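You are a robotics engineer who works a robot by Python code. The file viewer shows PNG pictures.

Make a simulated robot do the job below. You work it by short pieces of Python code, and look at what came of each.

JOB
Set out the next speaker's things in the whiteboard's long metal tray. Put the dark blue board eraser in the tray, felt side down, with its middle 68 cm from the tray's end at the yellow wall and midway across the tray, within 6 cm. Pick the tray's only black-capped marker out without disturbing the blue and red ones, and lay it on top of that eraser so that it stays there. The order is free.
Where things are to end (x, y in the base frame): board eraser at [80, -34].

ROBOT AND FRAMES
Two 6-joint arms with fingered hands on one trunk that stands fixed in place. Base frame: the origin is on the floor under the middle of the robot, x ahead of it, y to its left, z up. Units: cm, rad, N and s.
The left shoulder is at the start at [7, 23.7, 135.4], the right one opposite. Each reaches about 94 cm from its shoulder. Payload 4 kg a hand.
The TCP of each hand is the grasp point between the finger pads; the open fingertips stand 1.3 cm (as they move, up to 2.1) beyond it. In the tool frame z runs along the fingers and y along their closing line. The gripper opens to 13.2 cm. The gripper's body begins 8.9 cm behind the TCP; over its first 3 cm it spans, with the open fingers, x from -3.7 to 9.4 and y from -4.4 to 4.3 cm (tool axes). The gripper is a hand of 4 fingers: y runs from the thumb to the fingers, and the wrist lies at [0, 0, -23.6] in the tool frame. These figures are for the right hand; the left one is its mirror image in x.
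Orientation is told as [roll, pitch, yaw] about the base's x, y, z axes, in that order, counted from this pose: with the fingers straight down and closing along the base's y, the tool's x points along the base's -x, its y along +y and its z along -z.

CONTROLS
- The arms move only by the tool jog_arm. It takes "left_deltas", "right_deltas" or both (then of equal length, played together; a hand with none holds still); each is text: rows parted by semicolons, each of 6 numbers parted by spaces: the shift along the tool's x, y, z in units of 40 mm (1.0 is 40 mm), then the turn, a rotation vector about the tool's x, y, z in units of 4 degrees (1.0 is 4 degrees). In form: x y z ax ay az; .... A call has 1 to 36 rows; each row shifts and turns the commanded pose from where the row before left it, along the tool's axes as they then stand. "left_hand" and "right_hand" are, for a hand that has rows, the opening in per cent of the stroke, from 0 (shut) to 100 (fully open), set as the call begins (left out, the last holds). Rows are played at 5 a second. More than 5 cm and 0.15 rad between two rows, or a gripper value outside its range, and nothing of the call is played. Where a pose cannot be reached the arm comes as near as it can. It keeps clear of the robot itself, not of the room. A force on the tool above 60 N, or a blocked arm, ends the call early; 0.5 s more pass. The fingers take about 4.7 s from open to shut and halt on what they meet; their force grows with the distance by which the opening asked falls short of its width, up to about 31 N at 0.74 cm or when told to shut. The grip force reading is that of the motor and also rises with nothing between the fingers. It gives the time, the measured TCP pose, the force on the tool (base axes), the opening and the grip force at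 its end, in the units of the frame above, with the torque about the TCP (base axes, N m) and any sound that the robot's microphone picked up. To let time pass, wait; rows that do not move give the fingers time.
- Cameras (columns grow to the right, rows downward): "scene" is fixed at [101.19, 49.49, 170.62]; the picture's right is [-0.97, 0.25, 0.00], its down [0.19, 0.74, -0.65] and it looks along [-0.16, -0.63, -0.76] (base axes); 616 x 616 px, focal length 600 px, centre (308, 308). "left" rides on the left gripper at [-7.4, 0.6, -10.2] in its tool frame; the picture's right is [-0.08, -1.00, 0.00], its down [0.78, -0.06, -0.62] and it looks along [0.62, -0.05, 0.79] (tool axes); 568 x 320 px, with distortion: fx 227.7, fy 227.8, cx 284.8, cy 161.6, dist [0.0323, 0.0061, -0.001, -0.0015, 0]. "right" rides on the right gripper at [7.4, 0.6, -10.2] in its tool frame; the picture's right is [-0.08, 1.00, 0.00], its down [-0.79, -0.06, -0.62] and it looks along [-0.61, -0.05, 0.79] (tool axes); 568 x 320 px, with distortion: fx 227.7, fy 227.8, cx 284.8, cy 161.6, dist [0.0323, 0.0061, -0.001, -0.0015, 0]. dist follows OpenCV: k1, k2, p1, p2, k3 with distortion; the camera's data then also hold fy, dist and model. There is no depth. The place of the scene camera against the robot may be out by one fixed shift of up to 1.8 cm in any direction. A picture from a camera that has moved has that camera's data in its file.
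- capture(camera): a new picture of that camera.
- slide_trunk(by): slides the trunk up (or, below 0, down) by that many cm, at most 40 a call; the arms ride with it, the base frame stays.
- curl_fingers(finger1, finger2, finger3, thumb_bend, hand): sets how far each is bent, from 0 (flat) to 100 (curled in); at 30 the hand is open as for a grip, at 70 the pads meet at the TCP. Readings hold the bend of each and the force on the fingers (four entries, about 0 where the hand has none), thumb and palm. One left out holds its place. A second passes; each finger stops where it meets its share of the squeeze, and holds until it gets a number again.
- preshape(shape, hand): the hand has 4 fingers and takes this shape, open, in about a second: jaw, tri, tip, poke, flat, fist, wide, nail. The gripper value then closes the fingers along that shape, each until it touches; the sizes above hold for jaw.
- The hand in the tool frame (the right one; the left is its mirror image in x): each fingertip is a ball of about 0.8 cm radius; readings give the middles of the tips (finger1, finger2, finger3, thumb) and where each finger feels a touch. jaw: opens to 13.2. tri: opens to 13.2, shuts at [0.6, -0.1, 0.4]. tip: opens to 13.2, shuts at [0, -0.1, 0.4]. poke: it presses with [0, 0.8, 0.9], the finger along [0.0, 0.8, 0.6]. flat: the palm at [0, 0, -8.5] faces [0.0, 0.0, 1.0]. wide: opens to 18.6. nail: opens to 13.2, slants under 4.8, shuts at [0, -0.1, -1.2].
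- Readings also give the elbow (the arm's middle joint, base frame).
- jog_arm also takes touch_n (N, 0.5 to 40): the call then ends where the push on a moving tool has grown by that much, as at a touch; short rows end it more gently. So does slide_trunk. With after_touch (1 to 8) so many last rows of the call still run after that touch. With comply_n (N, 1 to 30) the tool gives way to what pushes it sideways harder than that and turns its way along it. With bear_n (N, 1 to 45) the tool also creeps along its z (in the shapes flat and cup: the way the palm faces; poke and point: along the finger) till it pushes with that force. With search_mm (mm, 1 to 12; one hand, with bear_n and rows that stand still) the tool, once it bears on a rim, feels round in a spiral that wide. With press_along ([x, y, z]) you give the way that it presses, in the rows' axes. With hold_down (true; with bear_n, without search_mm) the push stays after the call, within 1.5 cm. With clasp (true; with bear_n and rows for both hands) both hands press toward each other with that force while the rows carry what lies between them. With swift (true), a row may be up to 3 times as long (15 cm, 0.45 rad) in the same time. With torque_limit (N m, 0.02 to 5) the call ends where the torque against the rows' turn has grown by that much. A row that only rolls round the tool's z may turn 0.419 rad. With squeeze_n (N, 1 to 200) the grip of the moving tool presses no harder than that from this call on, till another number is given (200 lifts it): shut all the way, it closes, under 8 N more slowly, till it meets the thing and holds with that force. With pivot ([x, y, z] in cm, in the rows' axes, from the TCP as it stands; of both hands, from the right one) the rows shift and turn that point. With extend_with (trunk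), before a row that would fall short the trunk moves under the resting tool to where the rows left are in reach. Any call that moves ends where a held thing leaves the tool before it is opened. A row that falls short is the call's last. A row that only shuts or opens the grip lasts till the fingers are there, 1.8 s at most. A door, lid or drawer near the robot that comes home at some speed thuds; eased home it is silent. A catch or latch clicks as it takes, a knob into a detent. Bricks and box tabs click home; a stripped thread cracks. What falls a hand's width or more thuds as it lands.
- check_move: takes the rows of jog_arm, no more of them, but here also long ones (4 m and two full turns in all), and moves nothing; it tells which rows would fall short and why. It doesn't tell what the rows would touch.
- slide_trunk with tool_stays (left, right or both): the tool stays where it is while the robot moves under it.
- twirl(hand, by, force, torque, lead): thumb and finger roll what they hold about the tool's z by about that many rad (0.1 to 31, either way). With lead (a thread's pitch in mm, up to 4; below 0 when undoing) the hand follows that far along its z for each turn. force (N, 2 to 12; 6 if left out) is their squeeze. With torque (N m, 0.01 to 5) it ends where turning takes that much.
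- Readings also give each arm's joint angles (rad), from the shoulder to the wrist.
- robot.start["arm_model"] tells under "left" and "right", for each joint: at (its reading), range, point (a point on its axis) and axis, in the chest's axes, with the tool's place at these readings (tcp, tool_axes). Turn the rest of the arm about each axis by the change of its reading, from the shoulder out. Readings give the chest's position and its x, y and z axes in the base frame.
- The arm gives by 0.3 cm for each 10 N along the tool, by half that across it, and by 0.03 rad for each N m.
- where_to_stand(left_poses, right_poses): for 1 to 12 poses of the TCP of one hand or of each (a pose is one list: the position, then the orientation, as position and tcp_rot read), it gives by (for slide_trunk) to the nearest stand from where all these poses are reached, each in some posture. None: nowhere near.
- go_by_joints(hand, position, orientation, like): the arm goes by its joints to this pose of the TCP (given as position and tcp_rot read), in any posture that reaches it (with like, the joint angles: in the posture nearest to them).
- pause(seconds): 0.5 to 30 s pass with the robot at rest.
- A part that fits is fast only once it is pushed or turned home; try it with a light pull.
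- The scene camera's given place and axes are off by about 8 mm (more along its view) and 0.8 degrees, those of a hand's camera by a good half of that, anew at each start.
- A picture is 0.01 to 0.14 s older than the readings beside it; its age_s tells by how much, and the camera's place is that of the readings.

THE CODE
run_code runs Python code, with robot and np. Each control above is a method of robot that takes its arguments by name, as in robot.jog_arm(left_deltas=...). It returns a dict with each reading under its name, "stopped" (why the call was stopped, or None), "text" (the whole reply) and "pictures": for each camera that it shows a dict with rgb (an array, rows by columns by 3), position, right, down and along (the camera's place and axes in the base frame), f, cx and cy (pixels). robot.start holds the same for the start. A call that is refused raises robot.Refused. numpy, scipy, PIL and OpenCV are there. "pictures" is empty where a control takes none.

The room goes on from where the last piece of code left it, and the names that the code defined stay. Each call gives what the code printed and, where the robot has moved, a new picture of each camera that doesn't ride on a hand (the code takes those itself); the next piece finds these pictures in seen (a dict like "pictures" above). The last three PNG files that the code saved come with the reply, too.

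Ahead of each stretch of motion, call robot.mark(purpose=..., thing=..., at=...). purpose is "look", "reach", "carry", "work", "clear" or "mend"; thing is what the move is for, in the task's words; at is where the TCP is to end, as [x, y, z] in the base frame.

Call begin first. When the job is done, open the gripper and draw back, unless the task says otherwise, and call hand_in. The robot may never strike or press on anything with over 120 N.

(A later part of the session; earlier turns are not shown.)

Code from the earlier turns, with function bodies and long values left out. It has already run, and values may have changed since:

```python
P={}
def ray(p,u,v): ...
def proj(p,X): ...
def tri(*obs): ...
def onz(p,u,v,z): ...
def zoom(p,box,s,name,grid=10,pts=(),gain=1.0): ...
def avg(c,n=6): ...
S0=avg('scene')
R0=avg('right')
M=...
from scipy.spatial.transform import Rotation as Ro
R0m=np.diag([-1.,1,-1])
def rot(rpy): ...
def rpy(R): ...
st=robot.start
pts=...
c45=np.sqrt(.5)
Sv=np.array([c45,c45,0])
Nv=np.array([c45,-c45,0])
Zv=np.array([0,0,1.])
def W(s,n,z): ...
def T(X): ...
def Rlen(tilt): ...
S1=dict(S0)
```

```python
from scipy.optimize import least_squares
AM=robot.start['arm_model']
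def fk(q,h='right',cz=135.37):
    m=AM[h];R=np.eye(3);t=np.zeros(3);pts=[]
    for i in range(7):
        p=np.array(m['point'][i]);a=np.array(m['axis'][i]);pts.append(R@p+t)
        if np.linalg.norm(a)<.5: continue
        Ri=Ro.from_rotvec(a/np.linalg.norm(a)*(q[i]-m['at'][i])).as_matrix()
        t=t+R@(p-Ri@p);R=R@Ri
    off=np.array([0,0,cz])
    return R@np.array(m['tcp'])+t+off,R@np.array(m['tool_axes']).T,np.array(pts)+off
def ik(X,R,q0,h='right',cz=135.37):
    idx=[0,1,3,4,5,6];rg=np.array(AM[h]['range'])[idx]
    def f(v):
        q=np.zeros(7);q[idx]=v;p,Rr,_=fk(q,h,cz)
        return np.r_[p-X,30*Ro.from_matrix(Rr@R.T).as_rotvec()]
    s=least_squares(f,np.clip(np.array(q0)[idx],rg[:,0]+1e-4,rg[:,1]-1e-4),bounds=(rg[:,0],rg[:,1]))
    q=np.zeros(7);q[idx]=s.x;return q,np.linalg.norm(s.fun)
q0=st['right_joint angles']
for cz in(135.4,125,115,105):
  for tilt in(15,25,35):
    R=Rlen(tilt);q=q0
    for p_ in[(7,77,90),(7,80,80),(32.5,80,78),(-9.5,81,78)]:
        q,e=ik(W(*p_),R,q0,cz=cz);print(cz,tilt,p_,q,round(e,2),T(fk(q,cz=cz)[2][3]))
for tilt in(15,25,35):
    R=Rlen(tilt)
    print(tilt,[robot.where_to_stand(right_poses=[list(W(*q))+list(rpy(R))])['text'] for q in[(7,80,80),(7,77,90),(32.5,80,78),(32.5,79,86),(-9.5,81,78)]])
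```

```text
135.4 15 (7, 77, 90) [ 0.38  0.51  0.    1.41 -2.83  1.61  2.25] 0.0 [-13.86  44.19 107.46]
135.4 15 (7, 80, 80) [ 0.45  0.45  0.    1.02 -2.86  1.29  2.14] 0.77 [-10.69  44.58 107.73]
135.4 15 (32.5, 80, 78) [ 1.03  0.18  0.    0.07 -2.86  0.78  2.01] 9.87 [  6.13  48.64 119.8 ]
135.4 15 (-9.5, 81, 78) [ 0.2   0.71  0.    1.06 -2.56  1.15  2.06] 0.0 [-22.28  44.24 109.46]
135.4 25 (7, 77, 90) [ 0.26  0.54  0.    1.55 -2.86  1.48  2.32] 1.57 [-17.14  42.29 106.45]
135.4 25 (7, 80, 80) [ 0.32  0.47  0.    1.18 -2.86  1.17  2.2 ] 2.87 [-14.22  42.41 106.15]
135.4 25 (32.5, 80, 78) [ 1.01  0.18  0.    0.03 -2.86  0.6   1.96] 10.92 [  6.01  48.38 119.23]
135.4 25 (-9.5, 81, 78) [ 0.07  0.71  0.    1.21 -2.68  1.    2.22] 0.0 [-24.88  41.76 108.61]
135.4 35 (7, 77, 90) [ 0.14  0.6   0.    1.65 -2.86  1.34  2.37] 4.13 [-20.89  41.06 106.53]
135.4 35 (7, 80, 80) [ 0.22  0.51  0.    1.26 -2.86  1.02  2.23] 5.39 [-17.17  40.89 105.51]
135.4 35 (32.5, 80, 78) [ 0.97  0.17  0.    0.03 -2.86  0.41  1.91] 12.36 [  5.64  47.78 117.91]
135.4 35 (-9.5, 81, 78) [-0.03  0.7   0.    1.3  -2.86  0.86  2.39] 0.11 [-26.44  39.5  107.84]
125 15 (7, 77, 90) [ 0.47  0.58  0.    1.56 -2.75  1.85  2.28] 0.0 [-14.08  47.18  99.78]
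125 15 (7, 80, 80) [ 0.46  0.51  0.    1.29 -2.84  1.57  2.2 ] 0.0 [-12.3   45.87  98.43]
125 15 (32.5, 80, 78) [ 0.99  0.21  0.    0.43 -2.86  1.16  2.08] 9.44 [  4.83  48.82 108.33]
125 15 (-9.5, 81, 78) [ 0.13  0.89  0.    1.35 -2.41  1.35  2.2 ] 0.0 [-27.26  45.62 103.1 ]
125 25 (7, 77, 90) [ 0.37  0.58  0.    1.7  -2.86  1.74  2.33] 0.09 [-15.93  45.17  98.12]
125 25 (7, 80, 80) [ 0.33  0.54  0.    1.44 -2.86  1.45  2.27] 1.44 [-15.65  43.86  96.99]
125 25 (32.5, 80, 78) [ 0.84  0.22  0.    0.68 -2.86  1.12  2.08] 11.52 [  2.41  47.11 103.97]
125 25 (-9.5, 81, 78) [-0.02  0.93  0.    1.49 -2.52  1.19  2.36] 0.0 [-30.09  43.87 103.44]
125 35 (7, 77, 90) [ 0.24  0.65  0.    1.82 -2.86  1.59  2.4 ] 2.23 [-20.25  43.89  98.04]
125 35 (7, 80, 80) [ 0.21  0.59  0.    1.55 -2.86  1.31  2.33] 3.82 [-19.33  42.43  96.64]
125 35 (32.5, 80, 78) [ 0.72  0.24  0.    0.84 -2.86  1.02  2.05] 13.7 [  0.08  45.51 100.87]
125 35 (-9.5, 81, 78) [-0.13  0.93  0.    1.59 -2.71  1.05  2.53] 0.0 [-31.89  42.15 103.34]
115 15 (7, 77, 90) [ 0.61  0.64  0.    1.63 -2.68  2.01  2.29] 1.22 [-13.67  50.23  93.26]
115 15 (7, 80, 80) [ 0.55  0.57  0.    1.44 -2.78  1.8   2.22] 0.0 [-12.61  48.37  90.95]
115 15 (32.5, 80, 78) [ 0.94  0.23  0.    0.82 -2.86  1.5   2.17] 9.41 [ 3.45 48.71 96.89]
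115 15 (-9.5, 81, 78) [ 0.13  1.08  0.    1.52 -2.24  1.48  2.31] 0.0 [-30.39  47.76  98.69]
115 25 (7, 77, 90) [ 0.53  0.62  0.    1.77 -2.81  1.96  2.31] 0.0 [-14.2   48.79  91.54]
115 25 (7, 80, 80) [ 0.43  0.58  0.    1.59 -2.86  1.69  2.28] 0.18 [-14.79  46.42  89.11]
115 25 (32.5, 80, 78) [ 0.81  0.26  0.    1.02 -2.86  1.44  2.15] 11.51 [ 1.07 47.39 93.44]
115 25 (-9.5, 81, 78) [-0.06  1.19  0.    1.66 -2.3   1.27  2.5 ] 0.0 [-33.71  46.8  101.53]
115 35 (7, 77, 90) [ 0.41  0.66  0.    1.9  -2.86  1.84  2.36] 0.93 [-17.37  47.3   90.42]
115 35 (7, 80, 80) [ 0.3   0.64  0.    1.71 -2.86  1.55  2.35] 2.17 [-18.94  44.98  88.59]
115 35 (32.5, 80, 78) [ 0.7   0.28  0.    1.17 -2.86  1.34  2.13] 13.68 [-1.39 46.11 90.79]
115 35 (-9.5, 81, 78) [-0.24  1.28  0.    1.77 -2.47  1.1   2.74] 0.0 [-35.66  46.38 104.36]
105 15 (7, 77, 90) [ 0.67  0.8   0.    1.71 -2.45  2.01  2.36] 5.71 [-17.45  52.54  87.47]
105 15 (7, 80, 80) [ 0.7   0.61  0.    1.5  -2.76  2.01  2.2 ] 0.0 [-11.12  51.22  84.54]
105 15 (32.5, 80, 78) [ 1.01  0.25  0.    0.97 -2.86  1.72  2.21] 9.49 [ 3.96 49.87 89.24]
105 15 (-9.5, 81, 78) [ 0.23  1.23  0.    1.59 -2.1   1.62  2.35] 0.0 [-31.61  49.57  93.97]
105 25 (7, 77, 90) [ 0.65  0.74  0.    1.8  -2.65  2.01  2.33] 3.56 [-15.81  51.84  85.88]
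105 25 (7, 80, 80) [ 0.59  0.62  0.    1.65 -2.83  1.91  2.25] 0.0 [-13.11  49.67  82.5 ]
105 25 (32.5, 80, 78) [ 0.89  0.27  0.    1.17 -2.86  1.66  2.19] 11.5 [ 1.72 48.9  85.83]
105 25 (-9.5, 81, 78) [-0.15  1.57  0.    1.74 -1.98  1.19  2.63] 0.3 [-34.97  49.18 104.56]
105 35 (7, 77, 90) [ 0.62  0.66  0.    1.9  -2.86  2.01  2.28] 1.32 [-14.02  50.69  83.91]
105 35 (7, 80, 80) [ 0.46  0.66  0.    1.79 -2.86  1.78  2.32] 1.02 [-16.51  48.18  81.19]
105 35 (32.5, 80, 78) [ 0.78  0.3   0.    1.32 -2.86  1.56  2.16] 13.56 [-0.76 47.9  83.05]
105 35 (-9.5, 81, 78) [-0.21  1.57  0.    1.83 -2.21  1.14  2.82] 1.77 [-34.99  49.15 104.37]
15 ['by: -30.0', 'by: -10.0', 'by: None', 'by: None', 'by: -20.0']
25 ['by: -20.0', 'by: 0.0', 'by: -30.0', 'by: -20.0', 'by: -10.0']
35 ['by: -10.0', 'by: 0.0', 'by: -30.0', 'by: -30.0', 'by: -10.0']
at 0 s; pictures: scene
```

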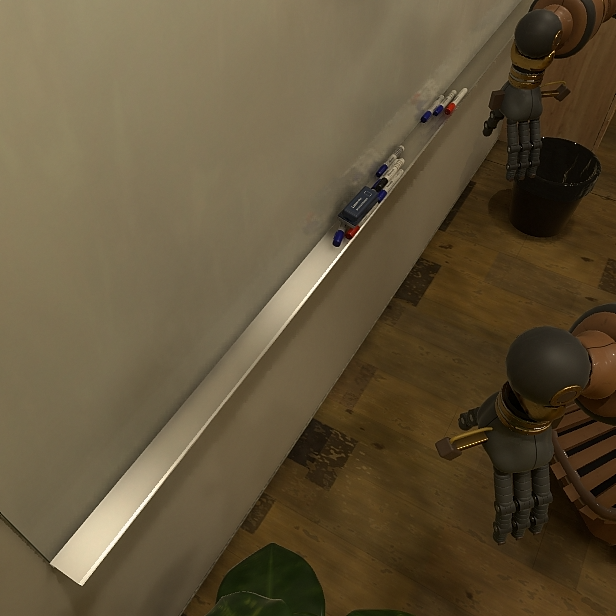

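```python
qf=[0.4,0.6,0,1.5,0.3,-1.6,-0.8]
for cz in(120,115,110,105):
  for tilt in(20,25,30):
    R=Rlen(tilt)
    for p_ in[(7,75,90),(7,80,80),(32.5,80,78),(32.5,79,85),(-9.5,80.3,78)]:
        q,e=ik(W(*p_),R,qf,cz=cz);print(cz,tilt,p_,q,round(e,2),T(fk(q,cz=cz)[2][3]))
q1,e=ik(W(5,73,93),Rlen(25),qf,cz=112)
print(q1,e)
for a in np.linspace(0,1,11):
    q=np.array(q0)*(1-a)+a*q1;p,R,pts=fk(q)
    cs=[p+R@np.array(v) for v in[(x,y,z) for x in(-4,4) for y in(-8.5,8.5) for z in(1.3,-13)]+[(9.4,0,-10)]]
    print(round(a,1),T(p),T(R[:,2]),'max n',max(T(c)[1] for c in cs).round(1))
```

```text
120 20 (7, 75, 90) [ 0.45  0.61  0.    1.75  0.38 -1.94 -0.8 ] 0.0 [-15.18  47.23  94.96]
120 20 (7, 80, 80) [ 0.44  0.54  0.    1.45  0.29 -1.64 -0.9 ] 0.0 [-13.69  45.96  93.57]
120 20 (32.5, 80, 78) [ 1.09  0.06  0.    0.39 -0.22 -1.23 -0.79] 0.0 [ 10.09  46.66 106.27]
120 20 (32.5, 79, 85) [ 1.02  0.06  0.    0.74 -0.2  -1.5  -0.84] 0.0 [  9.45  45.73 103.83]
120 20 (-9.5, 80.3, 78) [ 0.01  1.04  0.    1.55  0.79 -1.32 -0.77] 0.0 [-31.32  45.8  101.85]
120 25 (7, 75, 90) [ 0.4   0.6   0.    1.82  0.31 -1.89 -0.79] 0.0 [-15.94  46.27  94.13]
120 25 (7, 80, 80) [ 0.38  0.54  0.    1.52  0.23 -1.58 -0.87] 0.0 [-14.59  44.83  92.66]
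120 25 (32.5, 80, 78) [ 0.97  0.04  0.    0.6  -0.28 -1.26 -0.77] 0.0 [  9.28  44.95 102.51]
120 25 (32.5, 79, 85) [ 0.95  0.04  0.    0.86 -0.28 -1.48 -0.83] 0.0 [  9.11  44.38 101.59]
120 25 (-9.5, 80.3, 78) [-0.07  1.07  0.    1.62  0.73 -1.23 -0.68] 0.0 [-32.66  45.2  102.58]
120 30 (7, 75, 90) [ 0.35  0.59  0.    1.87  0.24 -1.83 -0.77] 0.0 [-16.62  45.21  93.27]
120 30 (7, 80, 80) [ 0.33  0.53  0.    1.57  0.17 -1.52 -0.84] 0.0 [-15.37  43.66  91.8 ]
120 30 (32.5, 80, 78) [ 0.9   0.02  0.    0.71 -0.36 -1.24 -0.75] 0.0 [  8.76  43.47 100.16]
120 30 (32.5, 79, 85) [ 0.88  0.01  0.    0.95 -0.35 -1.45 -0.82] 0.0 [ 8.82 43.03 99.74]
120 30 (-9.5, 80.3, 78) [-0.14  1.09  0.    1.67  0.65 -1.16 -0.59] 0.0 [-33.73  44.65 103.14]
115 20 (7, 75, 90) [ 0.52  0.65  0.    1.78  0.43 -2.01 -0.79] 0.83 [-15.09  48.99  91.87]
115 20 (7, 80, 80) [ 0.49  0.58  0.    1.51  0.32 -1.75 -0.89] 0.0 [-13.64  47.4   89.97]
115 20 (32.5, 80, 78) [ 1.05  0.06  0.    0.61 -0.2  -1.41 -0.83] 0.0 [  9.63  46.35 100.04]
115 20 (32.5, 79, 85) [ 1.05  0.06  0.    0.82 -0.2  -1.61 -0.87] 0.0 [  9.83  46.18 100.06]
115 20 (-9.5, 80.3, 78) [-0.    1.16  0.    1.62  0.9  -1.36 -0.71] 0.0 [-32.87  47.1  100.78]
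115 25 (7, 75, 90) [ 0.5   0.62  0.    1.84  0.34 -2.   -0.8 ] 0.0 [-14.81  48.21  90.95]
115 25 (7, 80, 80) [ 0.44  0.57  0.    1.58  0.27 -1.7  -0.87] 0.0 [-14.57  46.38  89.05]
115 25 (32.5, 80, 78) [ 0.97  0.05  0.    0.75 -0.27 -1.4  -0.82] 0.0 [ 9.17 44.94 97.38]
115 25 (32.5, 79, 85) [ 0.99  0.04  0.    0.93 -0.27 -1.59 -0.86] 0.0 [ 9.61 44.93 97.89]
115 25 (-9.5, 80.3, 78) [-0.1   1.22  0.    1.69  0.86 -1.25 -0.6 ] 0.0 [-34.29  46.8  102.51]
115 30 (7, 75, 90) [ 0.45  0.62  0.    1.9   0.27 -1.95 -0.79] 0.0 [-15.53  47.28  90.06]
115 30 (7, 80, 80) [ 0.38  0.57  0.    1.64  0.21 -1.64 -0.84] 0.0 [-15.4   45.3   88.16]
115 30 (32.5, 80, 78) [ 0.9   0.03  0.    0.85 -0.35 -1.37 -0.8 ] 0.0 [ 8.8  43.58 95.32]
115 30 (32.5, 79, 85) [ 0.93  0.02  0.    1.01 -0.35 -1.55 -0.86] 0.0 [ 9.4  43.64 96.03]
115 30 (-9.5, 80.3, 78) [-0.2   1.28  0.    1.75  0.79 -1.15 -0.48] 0.0 [-35.33  46.66 104.27]
110 20 (7, 75, 90) [ 0.56  0.74  0.    1.82  0.56 -2.01 -0.75] 3.01 [-17.07  50.55  89.26]
110 20 (7, 80, 80) [ 0.56  0.6   0.    1.56  0.34 -1.86 -0.9 ] 0.0 [-13.13  48.93  86.61]
110 20 (32.5, 80, 78) [ 1.07  0.07  0.    0.72 -0.2  -1.53 -0.86] 0.0 [ 9.79 46.61 95.71]
110 20 (32.5, 79, 85) [ 1.11  0.06  0.    0.85 -0.21 -1.7  -0.89] 0.0 [10.38 46.78 96.97]
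110 20 (-9.5, 80.3, 78) [-0.    1.29  0.    1.67  1.02 -1.38 -0.66] 0.0 [-34.01  48.21 100.25]
110 25 (7, 75, 90) [ 0.55  0.7   0.    1.87  0.45 -2.01 -0.77] 2.04 [-16.28  49.96  88.28]
110 25 (7, 80, 80) [ 0.5   0.6   0.    1.63  0.3  -1.8  -0.87] 0.0 [-14.09  48.02  85.66]
110 25 (32.5, 80, 78) [ 1.    0.05  0.    0.84 -0.27 -1.52 -0.85] 0.0 [ 9.48 45.33 93.28]
110 25 (32.5, 79, 85) [ 1.05  0.04  0.    0.96 -0.28 -1.68 -0.89] 0.0 [10.27 45.62 94.79]
110 25 (-9.5, 80.3, 78) [-0.17  1.44  0.    1.74  1.03 -1.19 -0.51] 0.0 [-35.32  48.38 104.85]
110 30 (7, 75, 90) [ 0.53  0.66  0.    1.92  0.34 -2.01 -0.79] 1.03 [-15.39  49.22  87.2 ]
110 30 (7, 80, 80) [ 0.45  0.6   0.    1.69  0.24 -1.75 -0.85] 0.0 [-14.97  47.05  84.75]
110 30 (32.5, 80, 78) [ 0.94  0.03  0.    0.94 -0.34 -1.49 -0.84] 0.0 [ 9.21 44.04 91.29]
110 30 (32.5, 79, 85) [ 0.99  0.02  0.    1.05 -0.35 -1.64 -0.89] 0.0 [10.15 44.4  92.88]
110 30 (-9.5, 80.3, 78) [-0.32  1.57  0.    1.79  0.98 -1.04 -0.33] 0.44 [-35.05  49.09 109.06]
105 20 (7, 75, 90) [ 0.6   0.84  0.    1.85  0.7  -2.01 -0.7 ] 4.99 [-19.23  51.88  87.  ]
105 20 (7, 80, 80) [ 0.65  0.61  0.    1.58  0.35 -1.96 -0.91] 0.0 [-12.14  50.47  83.5 ]
105 20 (32.5, 80, 78) [ 1.12  0.07  0.    0.77 -0.2  -1.63 -0.88] 0.0 [10.2  47.09 92.27]
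105 20 (32.5, 79, 85) [ 1.19  0.06  0.    0.86 -0.21 -1.77 -0.91] 0.0 [11.  47.4 94.5]
105 20 (-9.5, 80.3, 78) [-0.    1.43  0.    1.7   1.15 -1.38 -0.63] 0.0 [-34.71  48.95 100.11]
105 25 (7, 75, 90) [ 0.59  0.8   0.    1.89  0.59 -2.01 -0.73] 4.07 [-18.32  51.51  86.04]
105 25 (7, 80, 80) [ 0.59  0.62  0.    1.65  0.31 -1.91 -0.89] 0.0 [-13.12  49.67  82.5 ]
105 25 (32.5, 80, 78) [ 1.05  0.05  0.    0.89 -0.27 -1.61 -0.88] 0.0 [10.02 45.92 89.89]
105 25 (32.5, 79, 85) [ 1.12  0.04  0.    0.97 -0.28 -1.75 -0.92] 0.0 [11.   46.36 92.24]
105 25 (-9.5, 80.3, 78) [-0.15  1.57  0.    1.75  1.16 -1.2  -0.5 ] 0.66 [-34.97  49.18 104.56]
105 30 (7, 75, 90) [ 0.58  0.76  0.    1.94  0.47 -2.01 -0.76] 3.13 [-17.22  50.99  84.92]
105 30 (7, 80, 80) [ 0.54  0.62  0.    1.72  0.26 -1.86 -0.87] 0.0 [-14.04  48.81  81.54]
105 30 (32.5, 80, 78) [ 0.99  0.03  0.    0.99 -0.34 -1.58 -0.88] 0.0 [ 9.84 44.7  87.88]
105 30 (32.5, 79, 85) [ 1.06  0.02  0.    1.06 -0.35 -1.72 -0.92] 0.0 [10.98 45.24 90.24]
105 30 (-9.5, 80.3, 78) [-0.18  1.57  0.    1.8   1.05 -1.18 -0.41] 1.45 [-34.98  49.17 104.48]
[ 0.48  0.84  0.    1.98  0.63 -2.01 -0.64] 2.1269977094643915
0.0 [-1.5  53.63 98.65] [ 0.  0. -1.] max n 62.5
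0.1 [  9.7   51.16 102.69] [ 0.45 -0.15 -0.88] max n 62.4
0.2 [ 18.52  50.73 111.66] [ 0.8  -0.22 -0.55] max n 62.7
0.3 [ 23.18  53.71 122.96] [ 0.98 -0.14 -0.13] max n 64.8
0.4 [ 23.26  60.13 133.12] [0.97 0.09 0.24] max n 69.6
0.5 [ 19.83  68.64 139.12] [0.8  0.41 0.44] max n 77.7
0.6 [ 14.86  76.95 139.5 ] [0.57 0.72 0.39] max n 84.3
0.7 [ 10.34  82.58 134.83] [0.37 0.92 0.13] max n 87.4
0.8 [  7.33  83.81 127.37] [ 0.22  0.94 -0.26] max n 86.6
0.9 [  5.63  80.3  120.13] [ 0.14  0.76 -0.63] max n 84.9
1.0 [  4.04  73.34 115.63] [ 0.05  0.44 -0.9 ] max n 77.7
at 0 s; pictures: none, as the robot has not moved
```

```python
from scipy.optimize import minimize
CZ=119.4
q1,e=ik(W(4,72,90),Rlen(25),qf,cz=CZ);print(q1,e)
q0=np.array(q0);idx=[0,1,3,4,5,6]
box=np.array([(x,y,z) for x in(-4,4) for y in(-8.5,8.5) for z in(1.3,-13)]+[(9.4,0,-10)])
def bez(v,n):
    a=np.zeros(7);b=np.zeros(7);a[idx]=v[:6];b[idx]=v[6:]
    t=np.linspace(0,1,n)[:,None]
    return (1-t)**3*q0+3*t*(1-t)**2*a+3*t*t*(1-t)*b+t**3*q1
def cost(v):
    Q=bez(v,15);F=[fk(q) for q in Q]
    Pp=np.array([f[0] for f in F]);c=(np.diff(Pp,axis=0)**2).sum()
    Wp=np.array([f[2][5] for f in F]);c+=.4*(np.diff(Wp,axis=0)**2).sum()
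    c+=100*sum(np.arccos(np.clip((np.trace(F[i][1].T@F[i+1][1])-1)/2,-1,1))**2 for i in range(14))
    c+=15*(np.diff(Q,axis=0)**2).sum()
    for f in F[:-1]:
        c+=5*max(0,((f[0]+box@f[1].T)@Nv).max()-75.5)**2
    return c
v0=np.r_[(q0*2/3+q1/3)[idx],(q0/3+q1*2/3)[idx]]
sol=minimize(cost,v0,method='BFGS',options=dict(maxiter=40));print(sol.fun,cost(v0))
Q=bez(sol.x,31)
def rows_from(poses):
    out=[]
    for (p,R),(p2,R2) in zip(poses[:-1],poses[1:]):
        out.append(np.r_[R.T@(p2-p)/4,Ro.from_matrix(R.T@R2).as_rotvec()/np.radians(4)])
    return np.array(out)
def txt(rows): return '; '.join(' '.join('%.4f'%x for x in r) for r in rows)
poses=[fk(q)[:2] for q in Q]
for q,(p,R) in list(zip(Q,poses))[::2]: print(q,T(p),T(R[:,2]),((p+box@R.T)@Nv).max().round(1))
rows=rows_from(poses);print(np.linalg.norm(rows[:,:3],axis=1).max()*4,np.linalg.norm(rows[:,3:],axis=1).max()*np.radians(4))
ext=rows_from([poses[-1],(W(7,79,96),Rlen(25)),(W(32.5,80,94),Rlen(25))])
print(robot.check_move(right_deltas=txt(np.r_[rows,ext]))['text'])
```

```text
[ 0.28  0.74  0.    1.96  0.47 -1.89 -0.65] 6.718257063795751e-14
197.4154621179831 3446.064260920251
[-0.18  1.12  0.    2.24 -2.04  1.69  2.17] [-1.5  53.63 98.65] [ 0.  0. -1.] 62.5
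[-0.36  1.37  0.    2.14 -1.84  1.24  2.09] [-0.69 55.49 96.67] [ 0.16 -0.05 -0.99] 65.1
[-0.5   1.57  0.    2.07 -1.6   0.87  1.98] [ 1.38 56.15 96.59] [ 0.31 -0.11 -0.94] 66.4
[-0.61  1.72  0.    2.04 -1.32  0.57  1.85] [ 4.32 56.6  97.38] [ 0.45 -0.13 -0.88] 66.9
[-0.69  1.83  0.    2.02 -1.02  0.34  1.69] [ 7.26 57.43 98.3 ] [ 0.56 -0.1  -0.82] 67.0
[-0.75  1.9   0.    2.02 -0.71  0.15  1.51] [ 9.43 58.77 98.96] [ 0.64 -0.03 -0.77] 67.0
[-0.78  1.93  0.    2.04 -0.4   0.    1.32] [10.44 60.42 99.31] [ 0.67  0.07 -0.74] 67.8
[-0.77  1.92  0.    2.06 -0.11 -0.13  1.11] [10.3  62.08 99.46] [ 0.66  0.17 -0.73] 68.9
[-0.74  1.88  0.    2.09  0.16 -0.24  0.89] [ 9.37 63.48 99.63] [ 0.62  0.27 -0.74] 69.7
[-0.68  1.8   0.    2.12  0.4  -0.37  0.66] [ 8.12 64.55 99.96] [ 0.57  0.33 -0.75] 70.2
[-0.59  1.69  0.    2.14  0.59 -0.5   0.43] [  6.97  65.42 100.52] [ 0.52  0.38 -0.77] 70.6
[-0.48  1.56  0.    2.15  0.73 -0.67  0.2 ] [  6.15  66.34 101.3 ] [ 0.47  0.41 -0.78] 71.3
[-0.33  1.39  0.    2.14  0.79 -0.88 -0.02] [  5.68  67.63 102.25] [ 0.42  0.44 -0.8 ] 72.7
[-0.15  1.2   0.    2.11  0.78 -1.15 -0.24] [  5.31  69.46 103.28] [ 0.34  0.46 -0.82] 74.5
[ 0.05  0.98  0.    2.05  0.67 -1.48 -0.45] [  4.74  71.47 104.39] [ 0.21  0.48 -0.85] 76.3
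[ 0.28  0.74  0.    1.96  0.47 -1.89 -0.65] [  4.    72.   105.97] [-0.    0.42 -0.91] 76.2
1.7495214842553835 0.1241824879123895
every row is in reach
right fingertips at the last pose, as now bent (base frame): [[83.5, -27.1, 92.5], [84.9, -28.5, 93.5], [86.4, -30.0, 94.5], [74.4, -39.0, 93.6]]
at 0 s; pictures: scene
```

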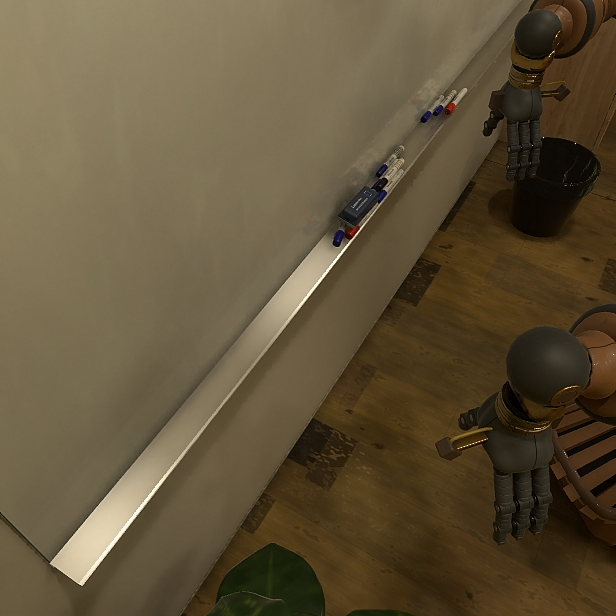

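```python
LAST={}
def show(r):
    global LAST
    LAST=r
    R=rot(r['right_tcp_rot'])
    print('t',r['time_s'],'stop',r['stopped'],'T',T(np.array(r['right_position'])),'zdir',T(R[:,2]),'ydir',T(R[:,1]),'F',T(np.array(r['right_wrist_force'])),'open',r['right_opening'],'grip',r['right_grip_force'])
    print('  ff',r['right_finger forces'],'bend',r['right_bend'],'tips',r['right_fingertips'],'q',r['right_joint angles'],'chest',r['chest position'][2])
    ex={k:v for k,v in r.items() if k not in st and k not in('text','pictures')}
    if ex: print('  ',ex)
robot.mark(purpose='reach',thing='dark blue board eraser',at=list(W(7.3,79.5,80)))
r=robot.jog_arm(right_deltas=txt(rows));show(r)
print(r['text'][:300], list(r['pictures']))
R1=avg('right',3);zoom(R1,(0,0,568,320),2,'r.png',grid=50,gain=1.3)
```

```text
t 4.2 stop None T [ 7.89 64.95 99.7 ] zdir [ 0.56  0.34 -0.76] ydir [ 0.83 -0.16  0.54] F [ 0.57  0.42 -0.7 ] open 13.18 grip 0.1
  ff [0.0, 0.0, 0.0, 0.0, 0.0, 0.1] bend [30.0, 30.0, 30.0, 30.0] tips [[2.31, 7.4, 0.49], [0.02, 7.4, 0.54], [-2.28, 7.4, 0.57], [0.04, -7.47, 0.42]] q [-0.394, 1.33, 0.0, 2.115, -2.297, 0.693, 3.018] chest 135.38
   {'right hand out of reach, approached as far as the arm can': 'row 19 (row 19: joint 6 at its end (1 is at the shoulder); short by 0.5 cm and 0.017 rad)', "right joints allow a turn about the tool's z of": [0.0, -5.934]}
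time_s: 4.2
left_position: [69.89, 23.77, 98.53]
left_tcp_rot: [0.0, 0.0, -0.001]
left_wrist_force: [-0.1, 0.0, -0.1]
left_moment: [0.0, -0.02, 0.02]
left_opening: 13.18
left_grip_force: 0.0
left_shape: jaw
left_bend: [30.0, 30.0, 30.0, 30.0]
left_finger forces: [0.0, 0.1, 0.1, 0.0, 0.0, 0.1]
left_f []
at 4 s; pictures: scene, r.png
```

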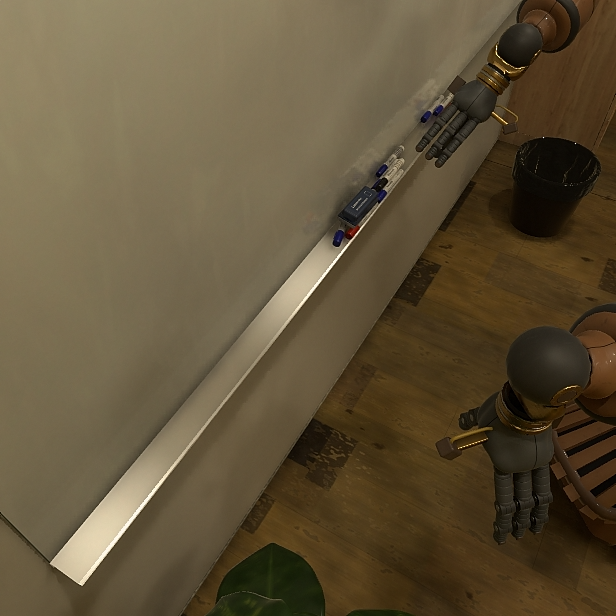

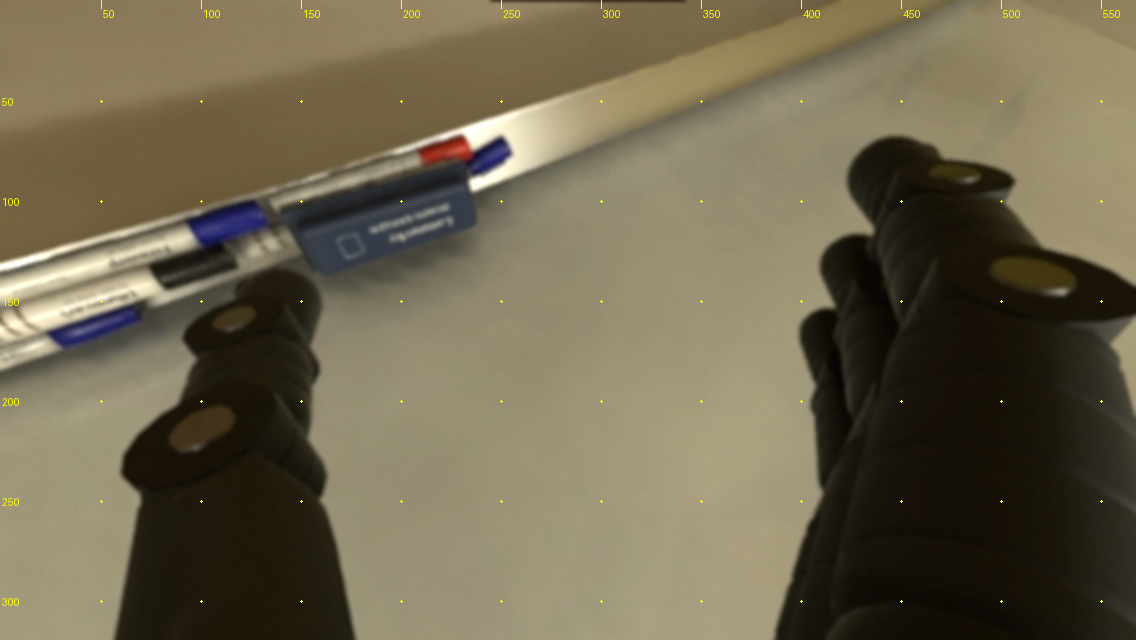

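```python
qc=np.array(LAST['right_joint angles'])
def sim(qa,qb,cz=135.37,verbose=False):
    mx=0;Pp=[]
    for a in np.linspace(0,1,21):
        q=qa*(1-a)+a*qb;p,R,pts=fk(q,cz=cz);m=((p+box@R.T)@Nv).max();mx=max(mx,m);Pp.append(p)
        if verbose and round(a*20)%2==0: print(round(a,1),T(p),T(R[:,2]),m.round(1),T(pts[3]))
    Pp=np.array(Pp);d=Pp[-1]-Pp[0];t=np.clip((Pp-Pp[0])@d/(d@d),0,1)
    return round(mx,1),np.linalg.norm(Pp-Pp[0]-t[:,None]*d,axis=1).max().round(1),np.linalg.norm(np.diff(Pp,axis=0),axis=1).sum().round(1),Pp[:,2].min().round(1)
for tilt in(25,35):
  for tg in[(4,72,106),(4,68,106),(4,72,96),(4,70,92),(4,67,92),(4,65,95),(-2,70,94),(-2,67,94),(-2,66,100),(7,68,90)]:
    qb,e=ik(W(*tg),Rlen(tilt),qf);print(tilt,tg,qb,round(e,2),sim(qc,qb))
```

```text
25 (4, 72, 106) [ 0.29  0.75  0.    1.96  0.47 -1.89 -0.65] 0.0 (np.float64(87.7), np.float64(26.1), np.float64(80.6), np.float64(99.9))
25 (4, 68, 106) [ 0.22  0.74  0.    2.09  0.47 -1.95 -0.57] 0.0 (np.float64(84.7), np.float64(26.8), np.float64(80.2), np.float64(99.9))
25 (4, 72, 96) [ 0.14  0.64  0.    1.86  0.33 -1.68 -0.69] 0.0 (np.float64(87.5), np.float64(27.8), np.float64(76.5), np.float64(96.0))
25 (4, 70, 92) [ 0.07  0.58  0.    1.86  0.26 -1.61 -0.68] 0.0 (np.float64(86.2), np.float64(24.9), np.float64(74.7), np.float64(92.0))
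25 (4, 67, 92) [ 0.01  0.56  0.    1.95  0.23 -1.64 -0.65] 0.0 (np.float64(84.1), np.float64(23.7), np.float64(74.3), np.float64(92.0))
25 (4, 65, 95) [-0.    0.58  0.    2.06  0.25 -1.74 -0.61] 0.0 (np.float64(82.7), np.float64(25.1), np.float64(75.4), np.float64(95.0))
25 (-2, 70, 94) [-0.11  0.89  0.    1.95  0.51 -1.5  -0.5 ] 0.0 (np.float64(85.3), np.float64(22.7), np.float64(69.8), np.float64(94.0))
25 (-2, 67, 94) [-0.17  0.91  0.    2.05  0.5  -1.52 -0.43] 0.0 (np.float64(83.0), np.float64(21.5), np.float64(68.8), np.float64(94.0))
25 (-2, 66, 100) [-0.17  1.12  0.    2.17  0.68 -1.55 -0.27] 0.0 (np.float64(81.6), np.float64(23.7), np.float64(68.1), np.float64(99.9))
25 (7, 68, 90) [ 0.08  0.43  0.    1.84  0.11 -1.61 -0.73] 0.0 (np.float64(85.3), np.float64(23.8), np.float64(75.2), np.float64(90.0))
35 (4, 72, 106) [ 0.19  0.72  0.    2.06  0.29 -1.8  -0.63] 0.0 (np.float64(84.9), np.float64(25.3), np.float64(76.0), np.float64(99.9))
35 (4, 68, 106) [ 0.13  0.7   0.    2.19  0.26 -1.86 -0.59] 0.0 (np.float64(82.2), np.float64(25.9), np.float64(76.3), np.float64(99.9))
35 (4, 72, 96) [ 0.05  0.6   0.    1.94  0.14 -1.56 -0.66] 0.0 (np.float64(85.1), np.float64(25.6), np.float64(71.2), np.float64(96.0))
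35 (4, 70, 92) [-0.02  0.52  0.    1.93  0.05 -1.49 -0.66] 0.0 (np.float64(84.0), np.float64(22.5), np.float64(69.1), np.float64(92.0))
35 (4, 67, 92) [-0.08  0.49  0.    2.01  0.01 -1.52 -0.64] 0.0 (np.float64(81.9), np.float64(21.7), np.float64(68.9), np.float64(92.0))
35 (4, 65, 95) [-0.09  0.5   0.    2.12  0.02 -1.62 -0.63] 0.0 (np.float64(80.3), np.float64(23.4), np.float64(70.5), np.float64(95.0))
35 (-2, 70, 94) [-0.19  0.85  0.    2.03  0.28 -1.42 -0.44] 0.0 (np.float64(83.0), np.float64(20.6), np.float64(65.3), np.float64(94.0))
35 (-2, 67, 94) [-0.25  0.84  0.    2.11  0.25 -1.45 -0.39] 0.0 (np.float64(80.7), np.float64(20.0), np.float64(64.9), np.float64(94.0))
35 (-2, 66, 100) [-0.25  1.06  0.    2.24  0.42 -1.53 -0.23] 0.0 (np.float64(79.5), np.float64(22.9), np.float64(65.3), np.float64(99.9))
35 (7, 68, 90) [-0.    0.36  0.    1.9  -0.09 -1.48 -0.72] 0.0 (np.float64(83.0), np.float64(21.5), np.float64(69.0), np.float64(90.0))
at 4 s; pictures: none, as the robot has not moved
```

```python
def path2(v,n1=8,n2=9):
    qm=np.zeros(7);b=np.zeros(7);qm[idx]=v[:6];b[idx]=v[6:]
    t=np.linspace(0,1,n1)[:,None];A=qc*(1-t)+t*qm
    t=np.linspace(0,1,n2)[1:,None];B=(1-t)**2*qm+2*t*(1-t)*b+t*t*q1
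    return np.r_[A,B],qm
def cost2(v):
    Q,qm=path2(v);F=[fk(q) for q in Q]
    Pp=np.array([f[0] for f in F]);c=(np.diff(Pp,axis=0)**2).sum()
    Wp=np.array([f[2][5] for f in F]);c+=.4*(np.diff(Wp,axis=0)**2).sum()
    c+=100*sum(np.arccos(np.clip((np.trace(F[i][1].T@F[i+1][1])-1)/2,-1,1))**2 for i in range(len(F)-1))
    c+=15*(np.diff(Q,axis=0)**2).sum()
    for f in F[:-1]: c+=5*max(0,((f[0]+box@f[1].T)@Nv).max()-75.5)**2
    c+=5000*(np.maximum(0,Q[:,1]-1.3)**2).sum()+5000*max(0,qm[5]+.45)**2
    return c
sol2=minimize(cost2,np.r_[((qc+q1)/2)[idx],(qc/4+q1*.75)[idx]],method='BFGS',options=dict(maxiter=60))
Q2,qm=path2(sol2.x)
for q in Q2:
    p,R,pts=fk(q);print(q,T(p),T(R[:,2]),((p+box@R.T)@Nv).max().round(1))
print(qm,sim(qc,qm))
```

```text
[-0.39  1.33  0.    2.12 -2.3   0.69  3.02] [ 7.83 64.94 99.88] [ 0.55  0.34 -0.76] 70.4
[-0.43  1.32  0.    2.09 -2.2   0.53  2.87] [ 9.51 63.37 99.73] [ 0.66  0.28 -0.7 ] 69.5
[-0.47  1.31  0.    2.07 -2.1   0.37  2.73] [ 10.79  62.42 100.15] [ 0.75  0.24 -0.61] 68.9
[-0.51  1.31  0.    2.05 -2.    0.21  2.58] [ 11.55  62.19 100.98] [ 0.82  0.24 -0.52] 69.1
[-0.55  1.3   0.    2.03 -1.9   0.05  2.44] [ 11.71  62.71 102.02] [ 0.87  0.27 -0.41] 69.9
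[-0.59  1.29  0.    2.01 -1.8  -0.12  2.29] [ 11.14  63.93 103.09] [ 0.9   0.33 -0.3 ] 71.3
[-0.63  1.28  0.    1.99 -1.7  -0.28  2.15] [  9.78  65.71 104.04] [ 0.89  0.42 -0.2 ] 73.3
[-0.67  1.27  0.    1.97 -1.6  -0.44  2.  ] [  7.56  67.86 104.74] [ 0.84  0.53 -0.11] 75.5
[-0.63  1.3   0.    2.06 -1.   -0.47  1.55] [  8.04  69.   105.44] [ 0.76  0.62 -0.19] 75.5
[-0.57  1.29  0.    2.13 -0.5  -0.55  1.14] [  7.99  69.58 105.12] [ 0.67  0.68 -0.31] 75.0
[-0.49  1.27  0.    2.16 -0.1  -0.66  0.76] [  7.56  69.88 104.42] [ 0.58  0.69 -0.44] 74.5
[-0.38  1.21  0.    2.18  0.21 -0.82  0.41] [  6.9   70.11 103.75] [ 0.48  0.68 -0.56] 74.3
[-0.25  1.14  0.    2.16  0.42 -1.03  0.09] [  6.16  70.5  103.45] [ 0.38  0.64 -0.67] 74.6
[-0.1   1.03  0.    2.12  0.53 -1.27 -0.19] [  5.36  71.18 103.65] [ 0.28  0.59 -0.76] 75.3
[ 0.08  0.9   0.    2.06  0.55 -1.56 -0.44] [  4.53  71.95 104.43] [ 0.15  0.52 -0.84] 76.2
[ 0.28  0.74  0.    1.96  0.47 -1.89 -0.65] [  4.    72.   105.97] [-0.    0.42 -0.91] 76.2
[-0.67  1.27  0.    1.97 -1.6  -0.44  2.  ] (np.float64(75.5), np.float64(5.0), np.float64(13.7), np.float64(99.7))
at 4 s; pictures: none, as the robot has not moved
```

```python
pm,Rm,_=fk(qm)
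robot.mark(purpose='reach',thing='dark blue board eraser',at=list(W(7.3,79.5,80)))
r=robot.go_by_joints(hand='right',position=[float(x) for x in pm],orientation=[float(x) for x in rpy(Rm)],like=[float(x) for x in qm]);show(r)
```

```text
t 6.8 stop None T [  7.61  67.88 104.8 ] zdir [ 0.84  0.53 -0.11] ydir [ 0.4  -0.49  0.77] F [0.14 0.57 0.5 ] open 13.18 grip 0.1
  ff [0.0, 0.1, 0.0, 0.1, 0.0, 0.0] bend [30.0, 30.0, 30.0, 30.0] tips [[2.31, 7.4, 0.49], [0.02, 7.4, 0.54], [-2.28, 7.4, 0.57], [0.04, -7.47, 0.42]] q [-0.672, 1.276, 0.0, 1.974, -1.6, -0.447, 2.011] chest 135.37
at 7 s; pictures: scene
```

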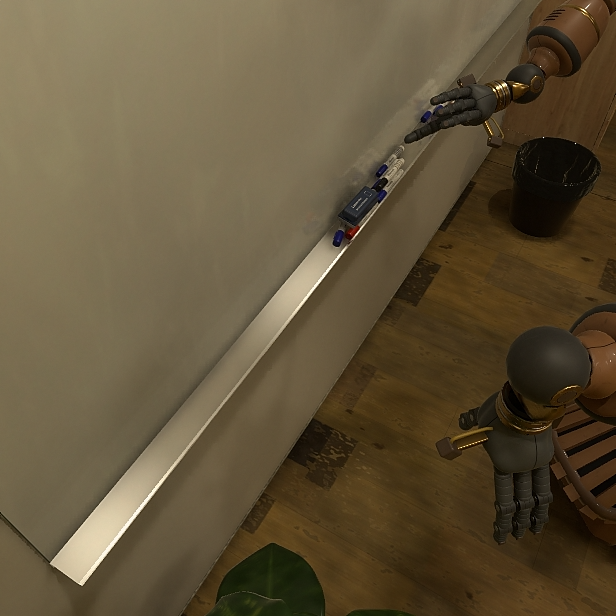

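```python
from scipy.spatial.transform import Slerp
def cur(): return np.array(LAST['right_position']),rot(LAST['right_tcp_rot'])
def line(a,b,n):
    sl=Slerp([0,1],Ro.from_matrix([a[1],b[1]]))
    return [(a[0]*(1-t)+b[0]*t,sl(t).as_matrix()) for t in np.linspace(0,1,n+1)]
def trace(poses,step=2):
    q=np.array(LAST['right_joint angles']);cz=LAST['chest position'][2]
    for i,(p,R) in enumerate(poses):
        q,e=ik(p,R,q,cz=cz)
        if i%step==0 or i==len(poses)-1: print(i,T(p),q,round(e,2),((p+box@R.T)@Nv).max().round(1))
ps=line(cur(),(W(4,72,106),Rlen(25)),14);trace(ps,1)
print(robot.check_move(right_deltas=txt(rows_from(ps)))['text'])
```

```text
0 [  7.61  67.88 104.8 ] [-0.66  1.27  0.    1.97 -1.61 -0.43  2.01] 0.0 75.5
1 [  7.35  68.18 104.89] [-0.83  1.57  0.    2.02 -1.3  -0.65  1.92] 0.12 75.6
2 [  7.09  68.47 104.97] [-0.79  1.57  0.    2.04 -1.1  -0.58  1.75] 1.06 75.6
3 [  6.84  68.76 105.06] [-0.74  1.57  0.    2.07 -0.85 -0.53  1.51] 1.77 75.7
4 [  6.58  69.06 105.14] [-0.68  1.57  0.    2.1  -0.53 -0.51  1.21] 2.22 75.7
5 [  6.32  69.35 105.23] [-0.61  1.57  0.    2.12 -0.18 -0.52  0.9 ] 2.37 75.7
6 [  6.06  69.65 105.31] [-0.55  1.57  0.    2.13  0.12 -0.57  0.63] 2.2 75.8
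7 [  5.8   69.94 105.4 ] [-0.48  1.57  0.    2.14  0.36 -0.65  0.42] 1.74 75.8
8 [  5.55  70.24 105.49] [-0.42  1.57  0.    2.14  0.54 -0.73  0.26] 1.05 75.8
9 [  5.29  70.53 105.57] [-0.37  1.57  0.    2.14  0.68 -0.81  0.15] 0.17 75.8
10 [  5.03  70.82 105.66] [-0.51  1.89  0.    2.12  0.71 -0.7   0.41] 0.0 75.9
11 [  4.77  71.12 105.74] [-0.57  2.06  0.    2.1   0.83 -0.66  0.46] 0.0 75.9
12 [  4.52  71.41 105.83] [-0.61  2.19  0.    2.06  0.97 -0.64  0.44] 0.0 76.0
13 [  4.26  71.71 105.91] [-0.65  2.3   0.    2.01  1.14 -0.63  0.37] 0.0 76.1
14 [  4.  72. 106.] [-0.68  2.4   0.    1.96  1.32 -0.63  0.28] 0.0 76.2
right hand would fall short: row 2, 3, 4, 5, 6, 7, 8, 9, 10, 11, 12, 13, 14 (row 2: the arm can't take that pose from this posture; short by 0.4 cm and 0.087 rad; another posture of the arm reaches the last pose; with extend_with the robot looks for a place from which the rows are in reach)
right fingertips at the last pose, as now bent (base frame): [[57.6, -41.6, 104.5], [59.1, -43.0, 105.5], [60.5, -44.5, 106.5], [48.5, -53.5, 105.7]]
at 7 s; pictures: scene
```

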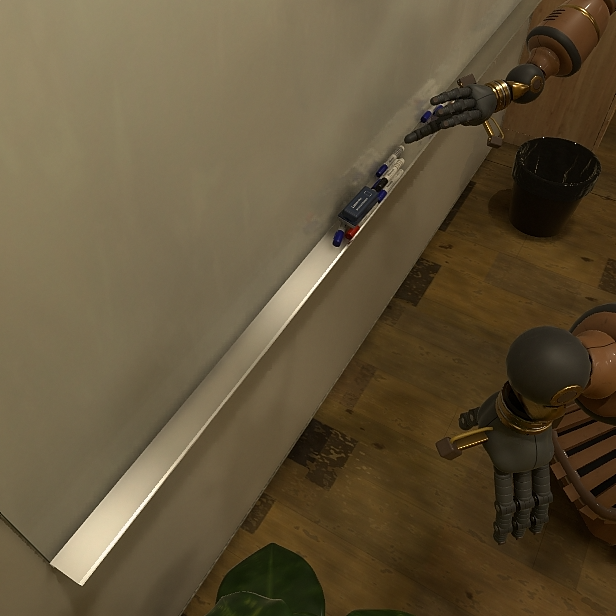

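```python
qa=np.array(LAST['right_joint angles']);b=np.zeros(7);b[idx]=sol2.x[6:];b[1]=1.12
t=np.linspace(0,1,17)[:,None];Q3=(1-t)**2*qa+2*t*(1-t)*b+t*t*q1
ps=[cur()]+[fk(q)[:2] for q in Q3[1:]];trace(ps)
rw=rows_from(ps);print(np.linalg.norm(rw[:,3:],axis=1).max()*np.radians(4))
ck=robot.check_move(right_deltas=txt(rw))['text'];print(ck)
mxn=max(((p+box@R.T)@Nv).max() for p,R in ps)
if ck.startswith('every row') and mxn<78:
    r=robot.jog_arm(right_deltas=txt(rw));show(r)
    R2=avg('right',3);zoom(R2,(0,0,568,320),2,'r.png',grid=50,gain=1.3)
```

```text
0 [  7.61  67.88 104.8 ] [-0.66  1.27  0.    1.97 -1.61 -0.43  2.01] 0.0 75.5
2 [  7.31  68.62 104.45] [-0.63  1.23  0.    2.06 -1.   -0.48  1.56] 0.0 74.7
4 [  7.12  68.68 103.24] [-0.57  1.18  0.    2.13 -0.5  -0.55  1.14] 0.0 73.4
6 [  7.19  68.32 101.91] [-0.49  1.13  0.    2.16 -0.1  -0.67  0.76] 0.0 72.2
8 [  7.46  67.91 100.93] [-0.38  1.07  0.    2.18  0.21 -0.83  0.41] 0.0 72.4
10 [  7.68  67.93 100.65] [-0.25  1.    0.    2.16  0.42 -1.03  0.1 ] 0.0 72.5
12 [  7.43  68.77 101.26] [-0.1   0.92  0.    2.12  0.53 -1.27 -0.19] 0.0 73.0
14 [  6.26  70.39 102.94] [ 0.08  0.84  0.    2.06  0.55 -1.56 -0.44] 0.0 74.6
16 [  4.    72.   105.97] [ 0.28  0.74  0.    1.96  0.47 -1.89 -0.65] 0.0 76.2
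0.1294055987116272
every row is in reach
right fingertips at the last pose, as now bent (base frame): [[57.6, -41.6, 104.5], [59.1, -43.0, 105.4], [60.5, -44.5, 106.4], [48.5, -53.5, 105.6]]
t 10.5 stop None T [  4.15  71.99 105.91] zdir [-0.    0.42 -0.91] ydir [ 1.   -0.   -0.01] F [-0.14  0.42 -0.1 ] open 13.18 grip 0.1
  ff [0.0, 0.1, 0.0, 0.0, 0.0, 0.0] bend [30.0, 30.0, 30.0, 30.0] tips [[2.31, 7.4, 0.49], [0.02, 7.4, 0.54], [-2.28, 7.4, 0.57], [0.04, -7.47, 0.42]] q [0.288, 0.737, 0.0, 1.963, 0.454, -1.901, -0.661] chest 135.37
   {"right joints allow a turn about the tool's z of": [3.665, -2.269]}
at 10 s; pictures: scene, r.png
```

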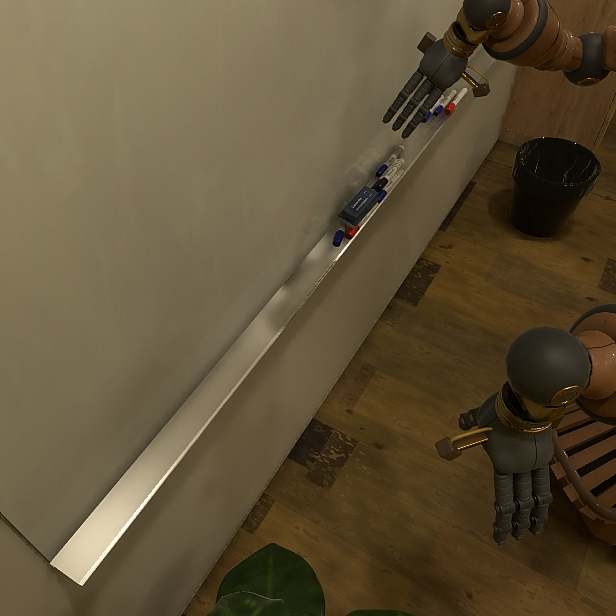

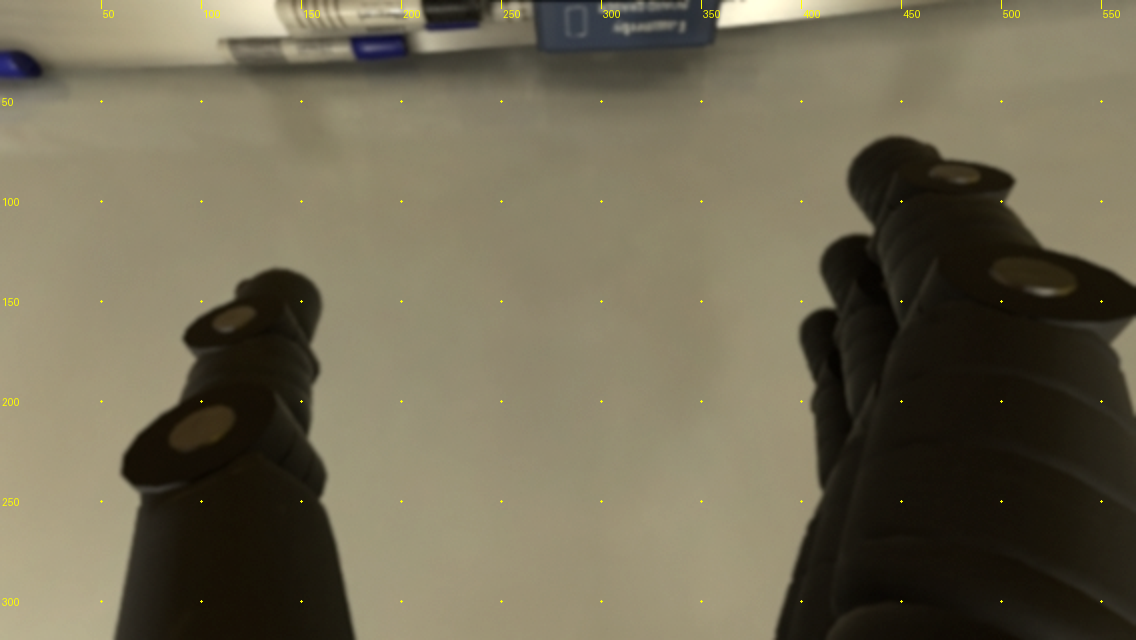

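```python
S2=avg('scene',3);pose2=cur()
robot.mark(purpose='reach',thing='dark blue board eraser',at=list(W(7.3,79.5,80)))
r=robot.slide_trunk(by=-16);show(r)
R3=avg('right',6);zoom(R3,(0,0,568,320),2,'r.png',grid=50,gain=1.3)
S3=avg('scene',3);pose3=cur()
zoom(S3,(330,30,520,230),6,'a.png',gain=1.5,grid=20)
```

```text
t 13.0 stop None T [ 4.04 72.04 89.97] zdir [-0.    0.43 -0.91] ydir [ 1.   -0.   -0.01] F [ 0.14  0.   -1.2 ] open 13.18 grip 0.1
  ff [0.0, 0.0, 0.0, 0.1, 0.0, 0.1] bend [30.0, 30.0, 30.0, 30.0] tips [[2.31, 7.4, 0.49], [0.02, 7.4, 0.54], [-2.28, 7.4, 0.57], [0.04, -7.47, 0.42]] q [0.286, 0.738, 0.0, 1.965, 0.456, -1.899, -0.66] chest 119.52
at 13 s; pictures: scene, r.png, a.png
```

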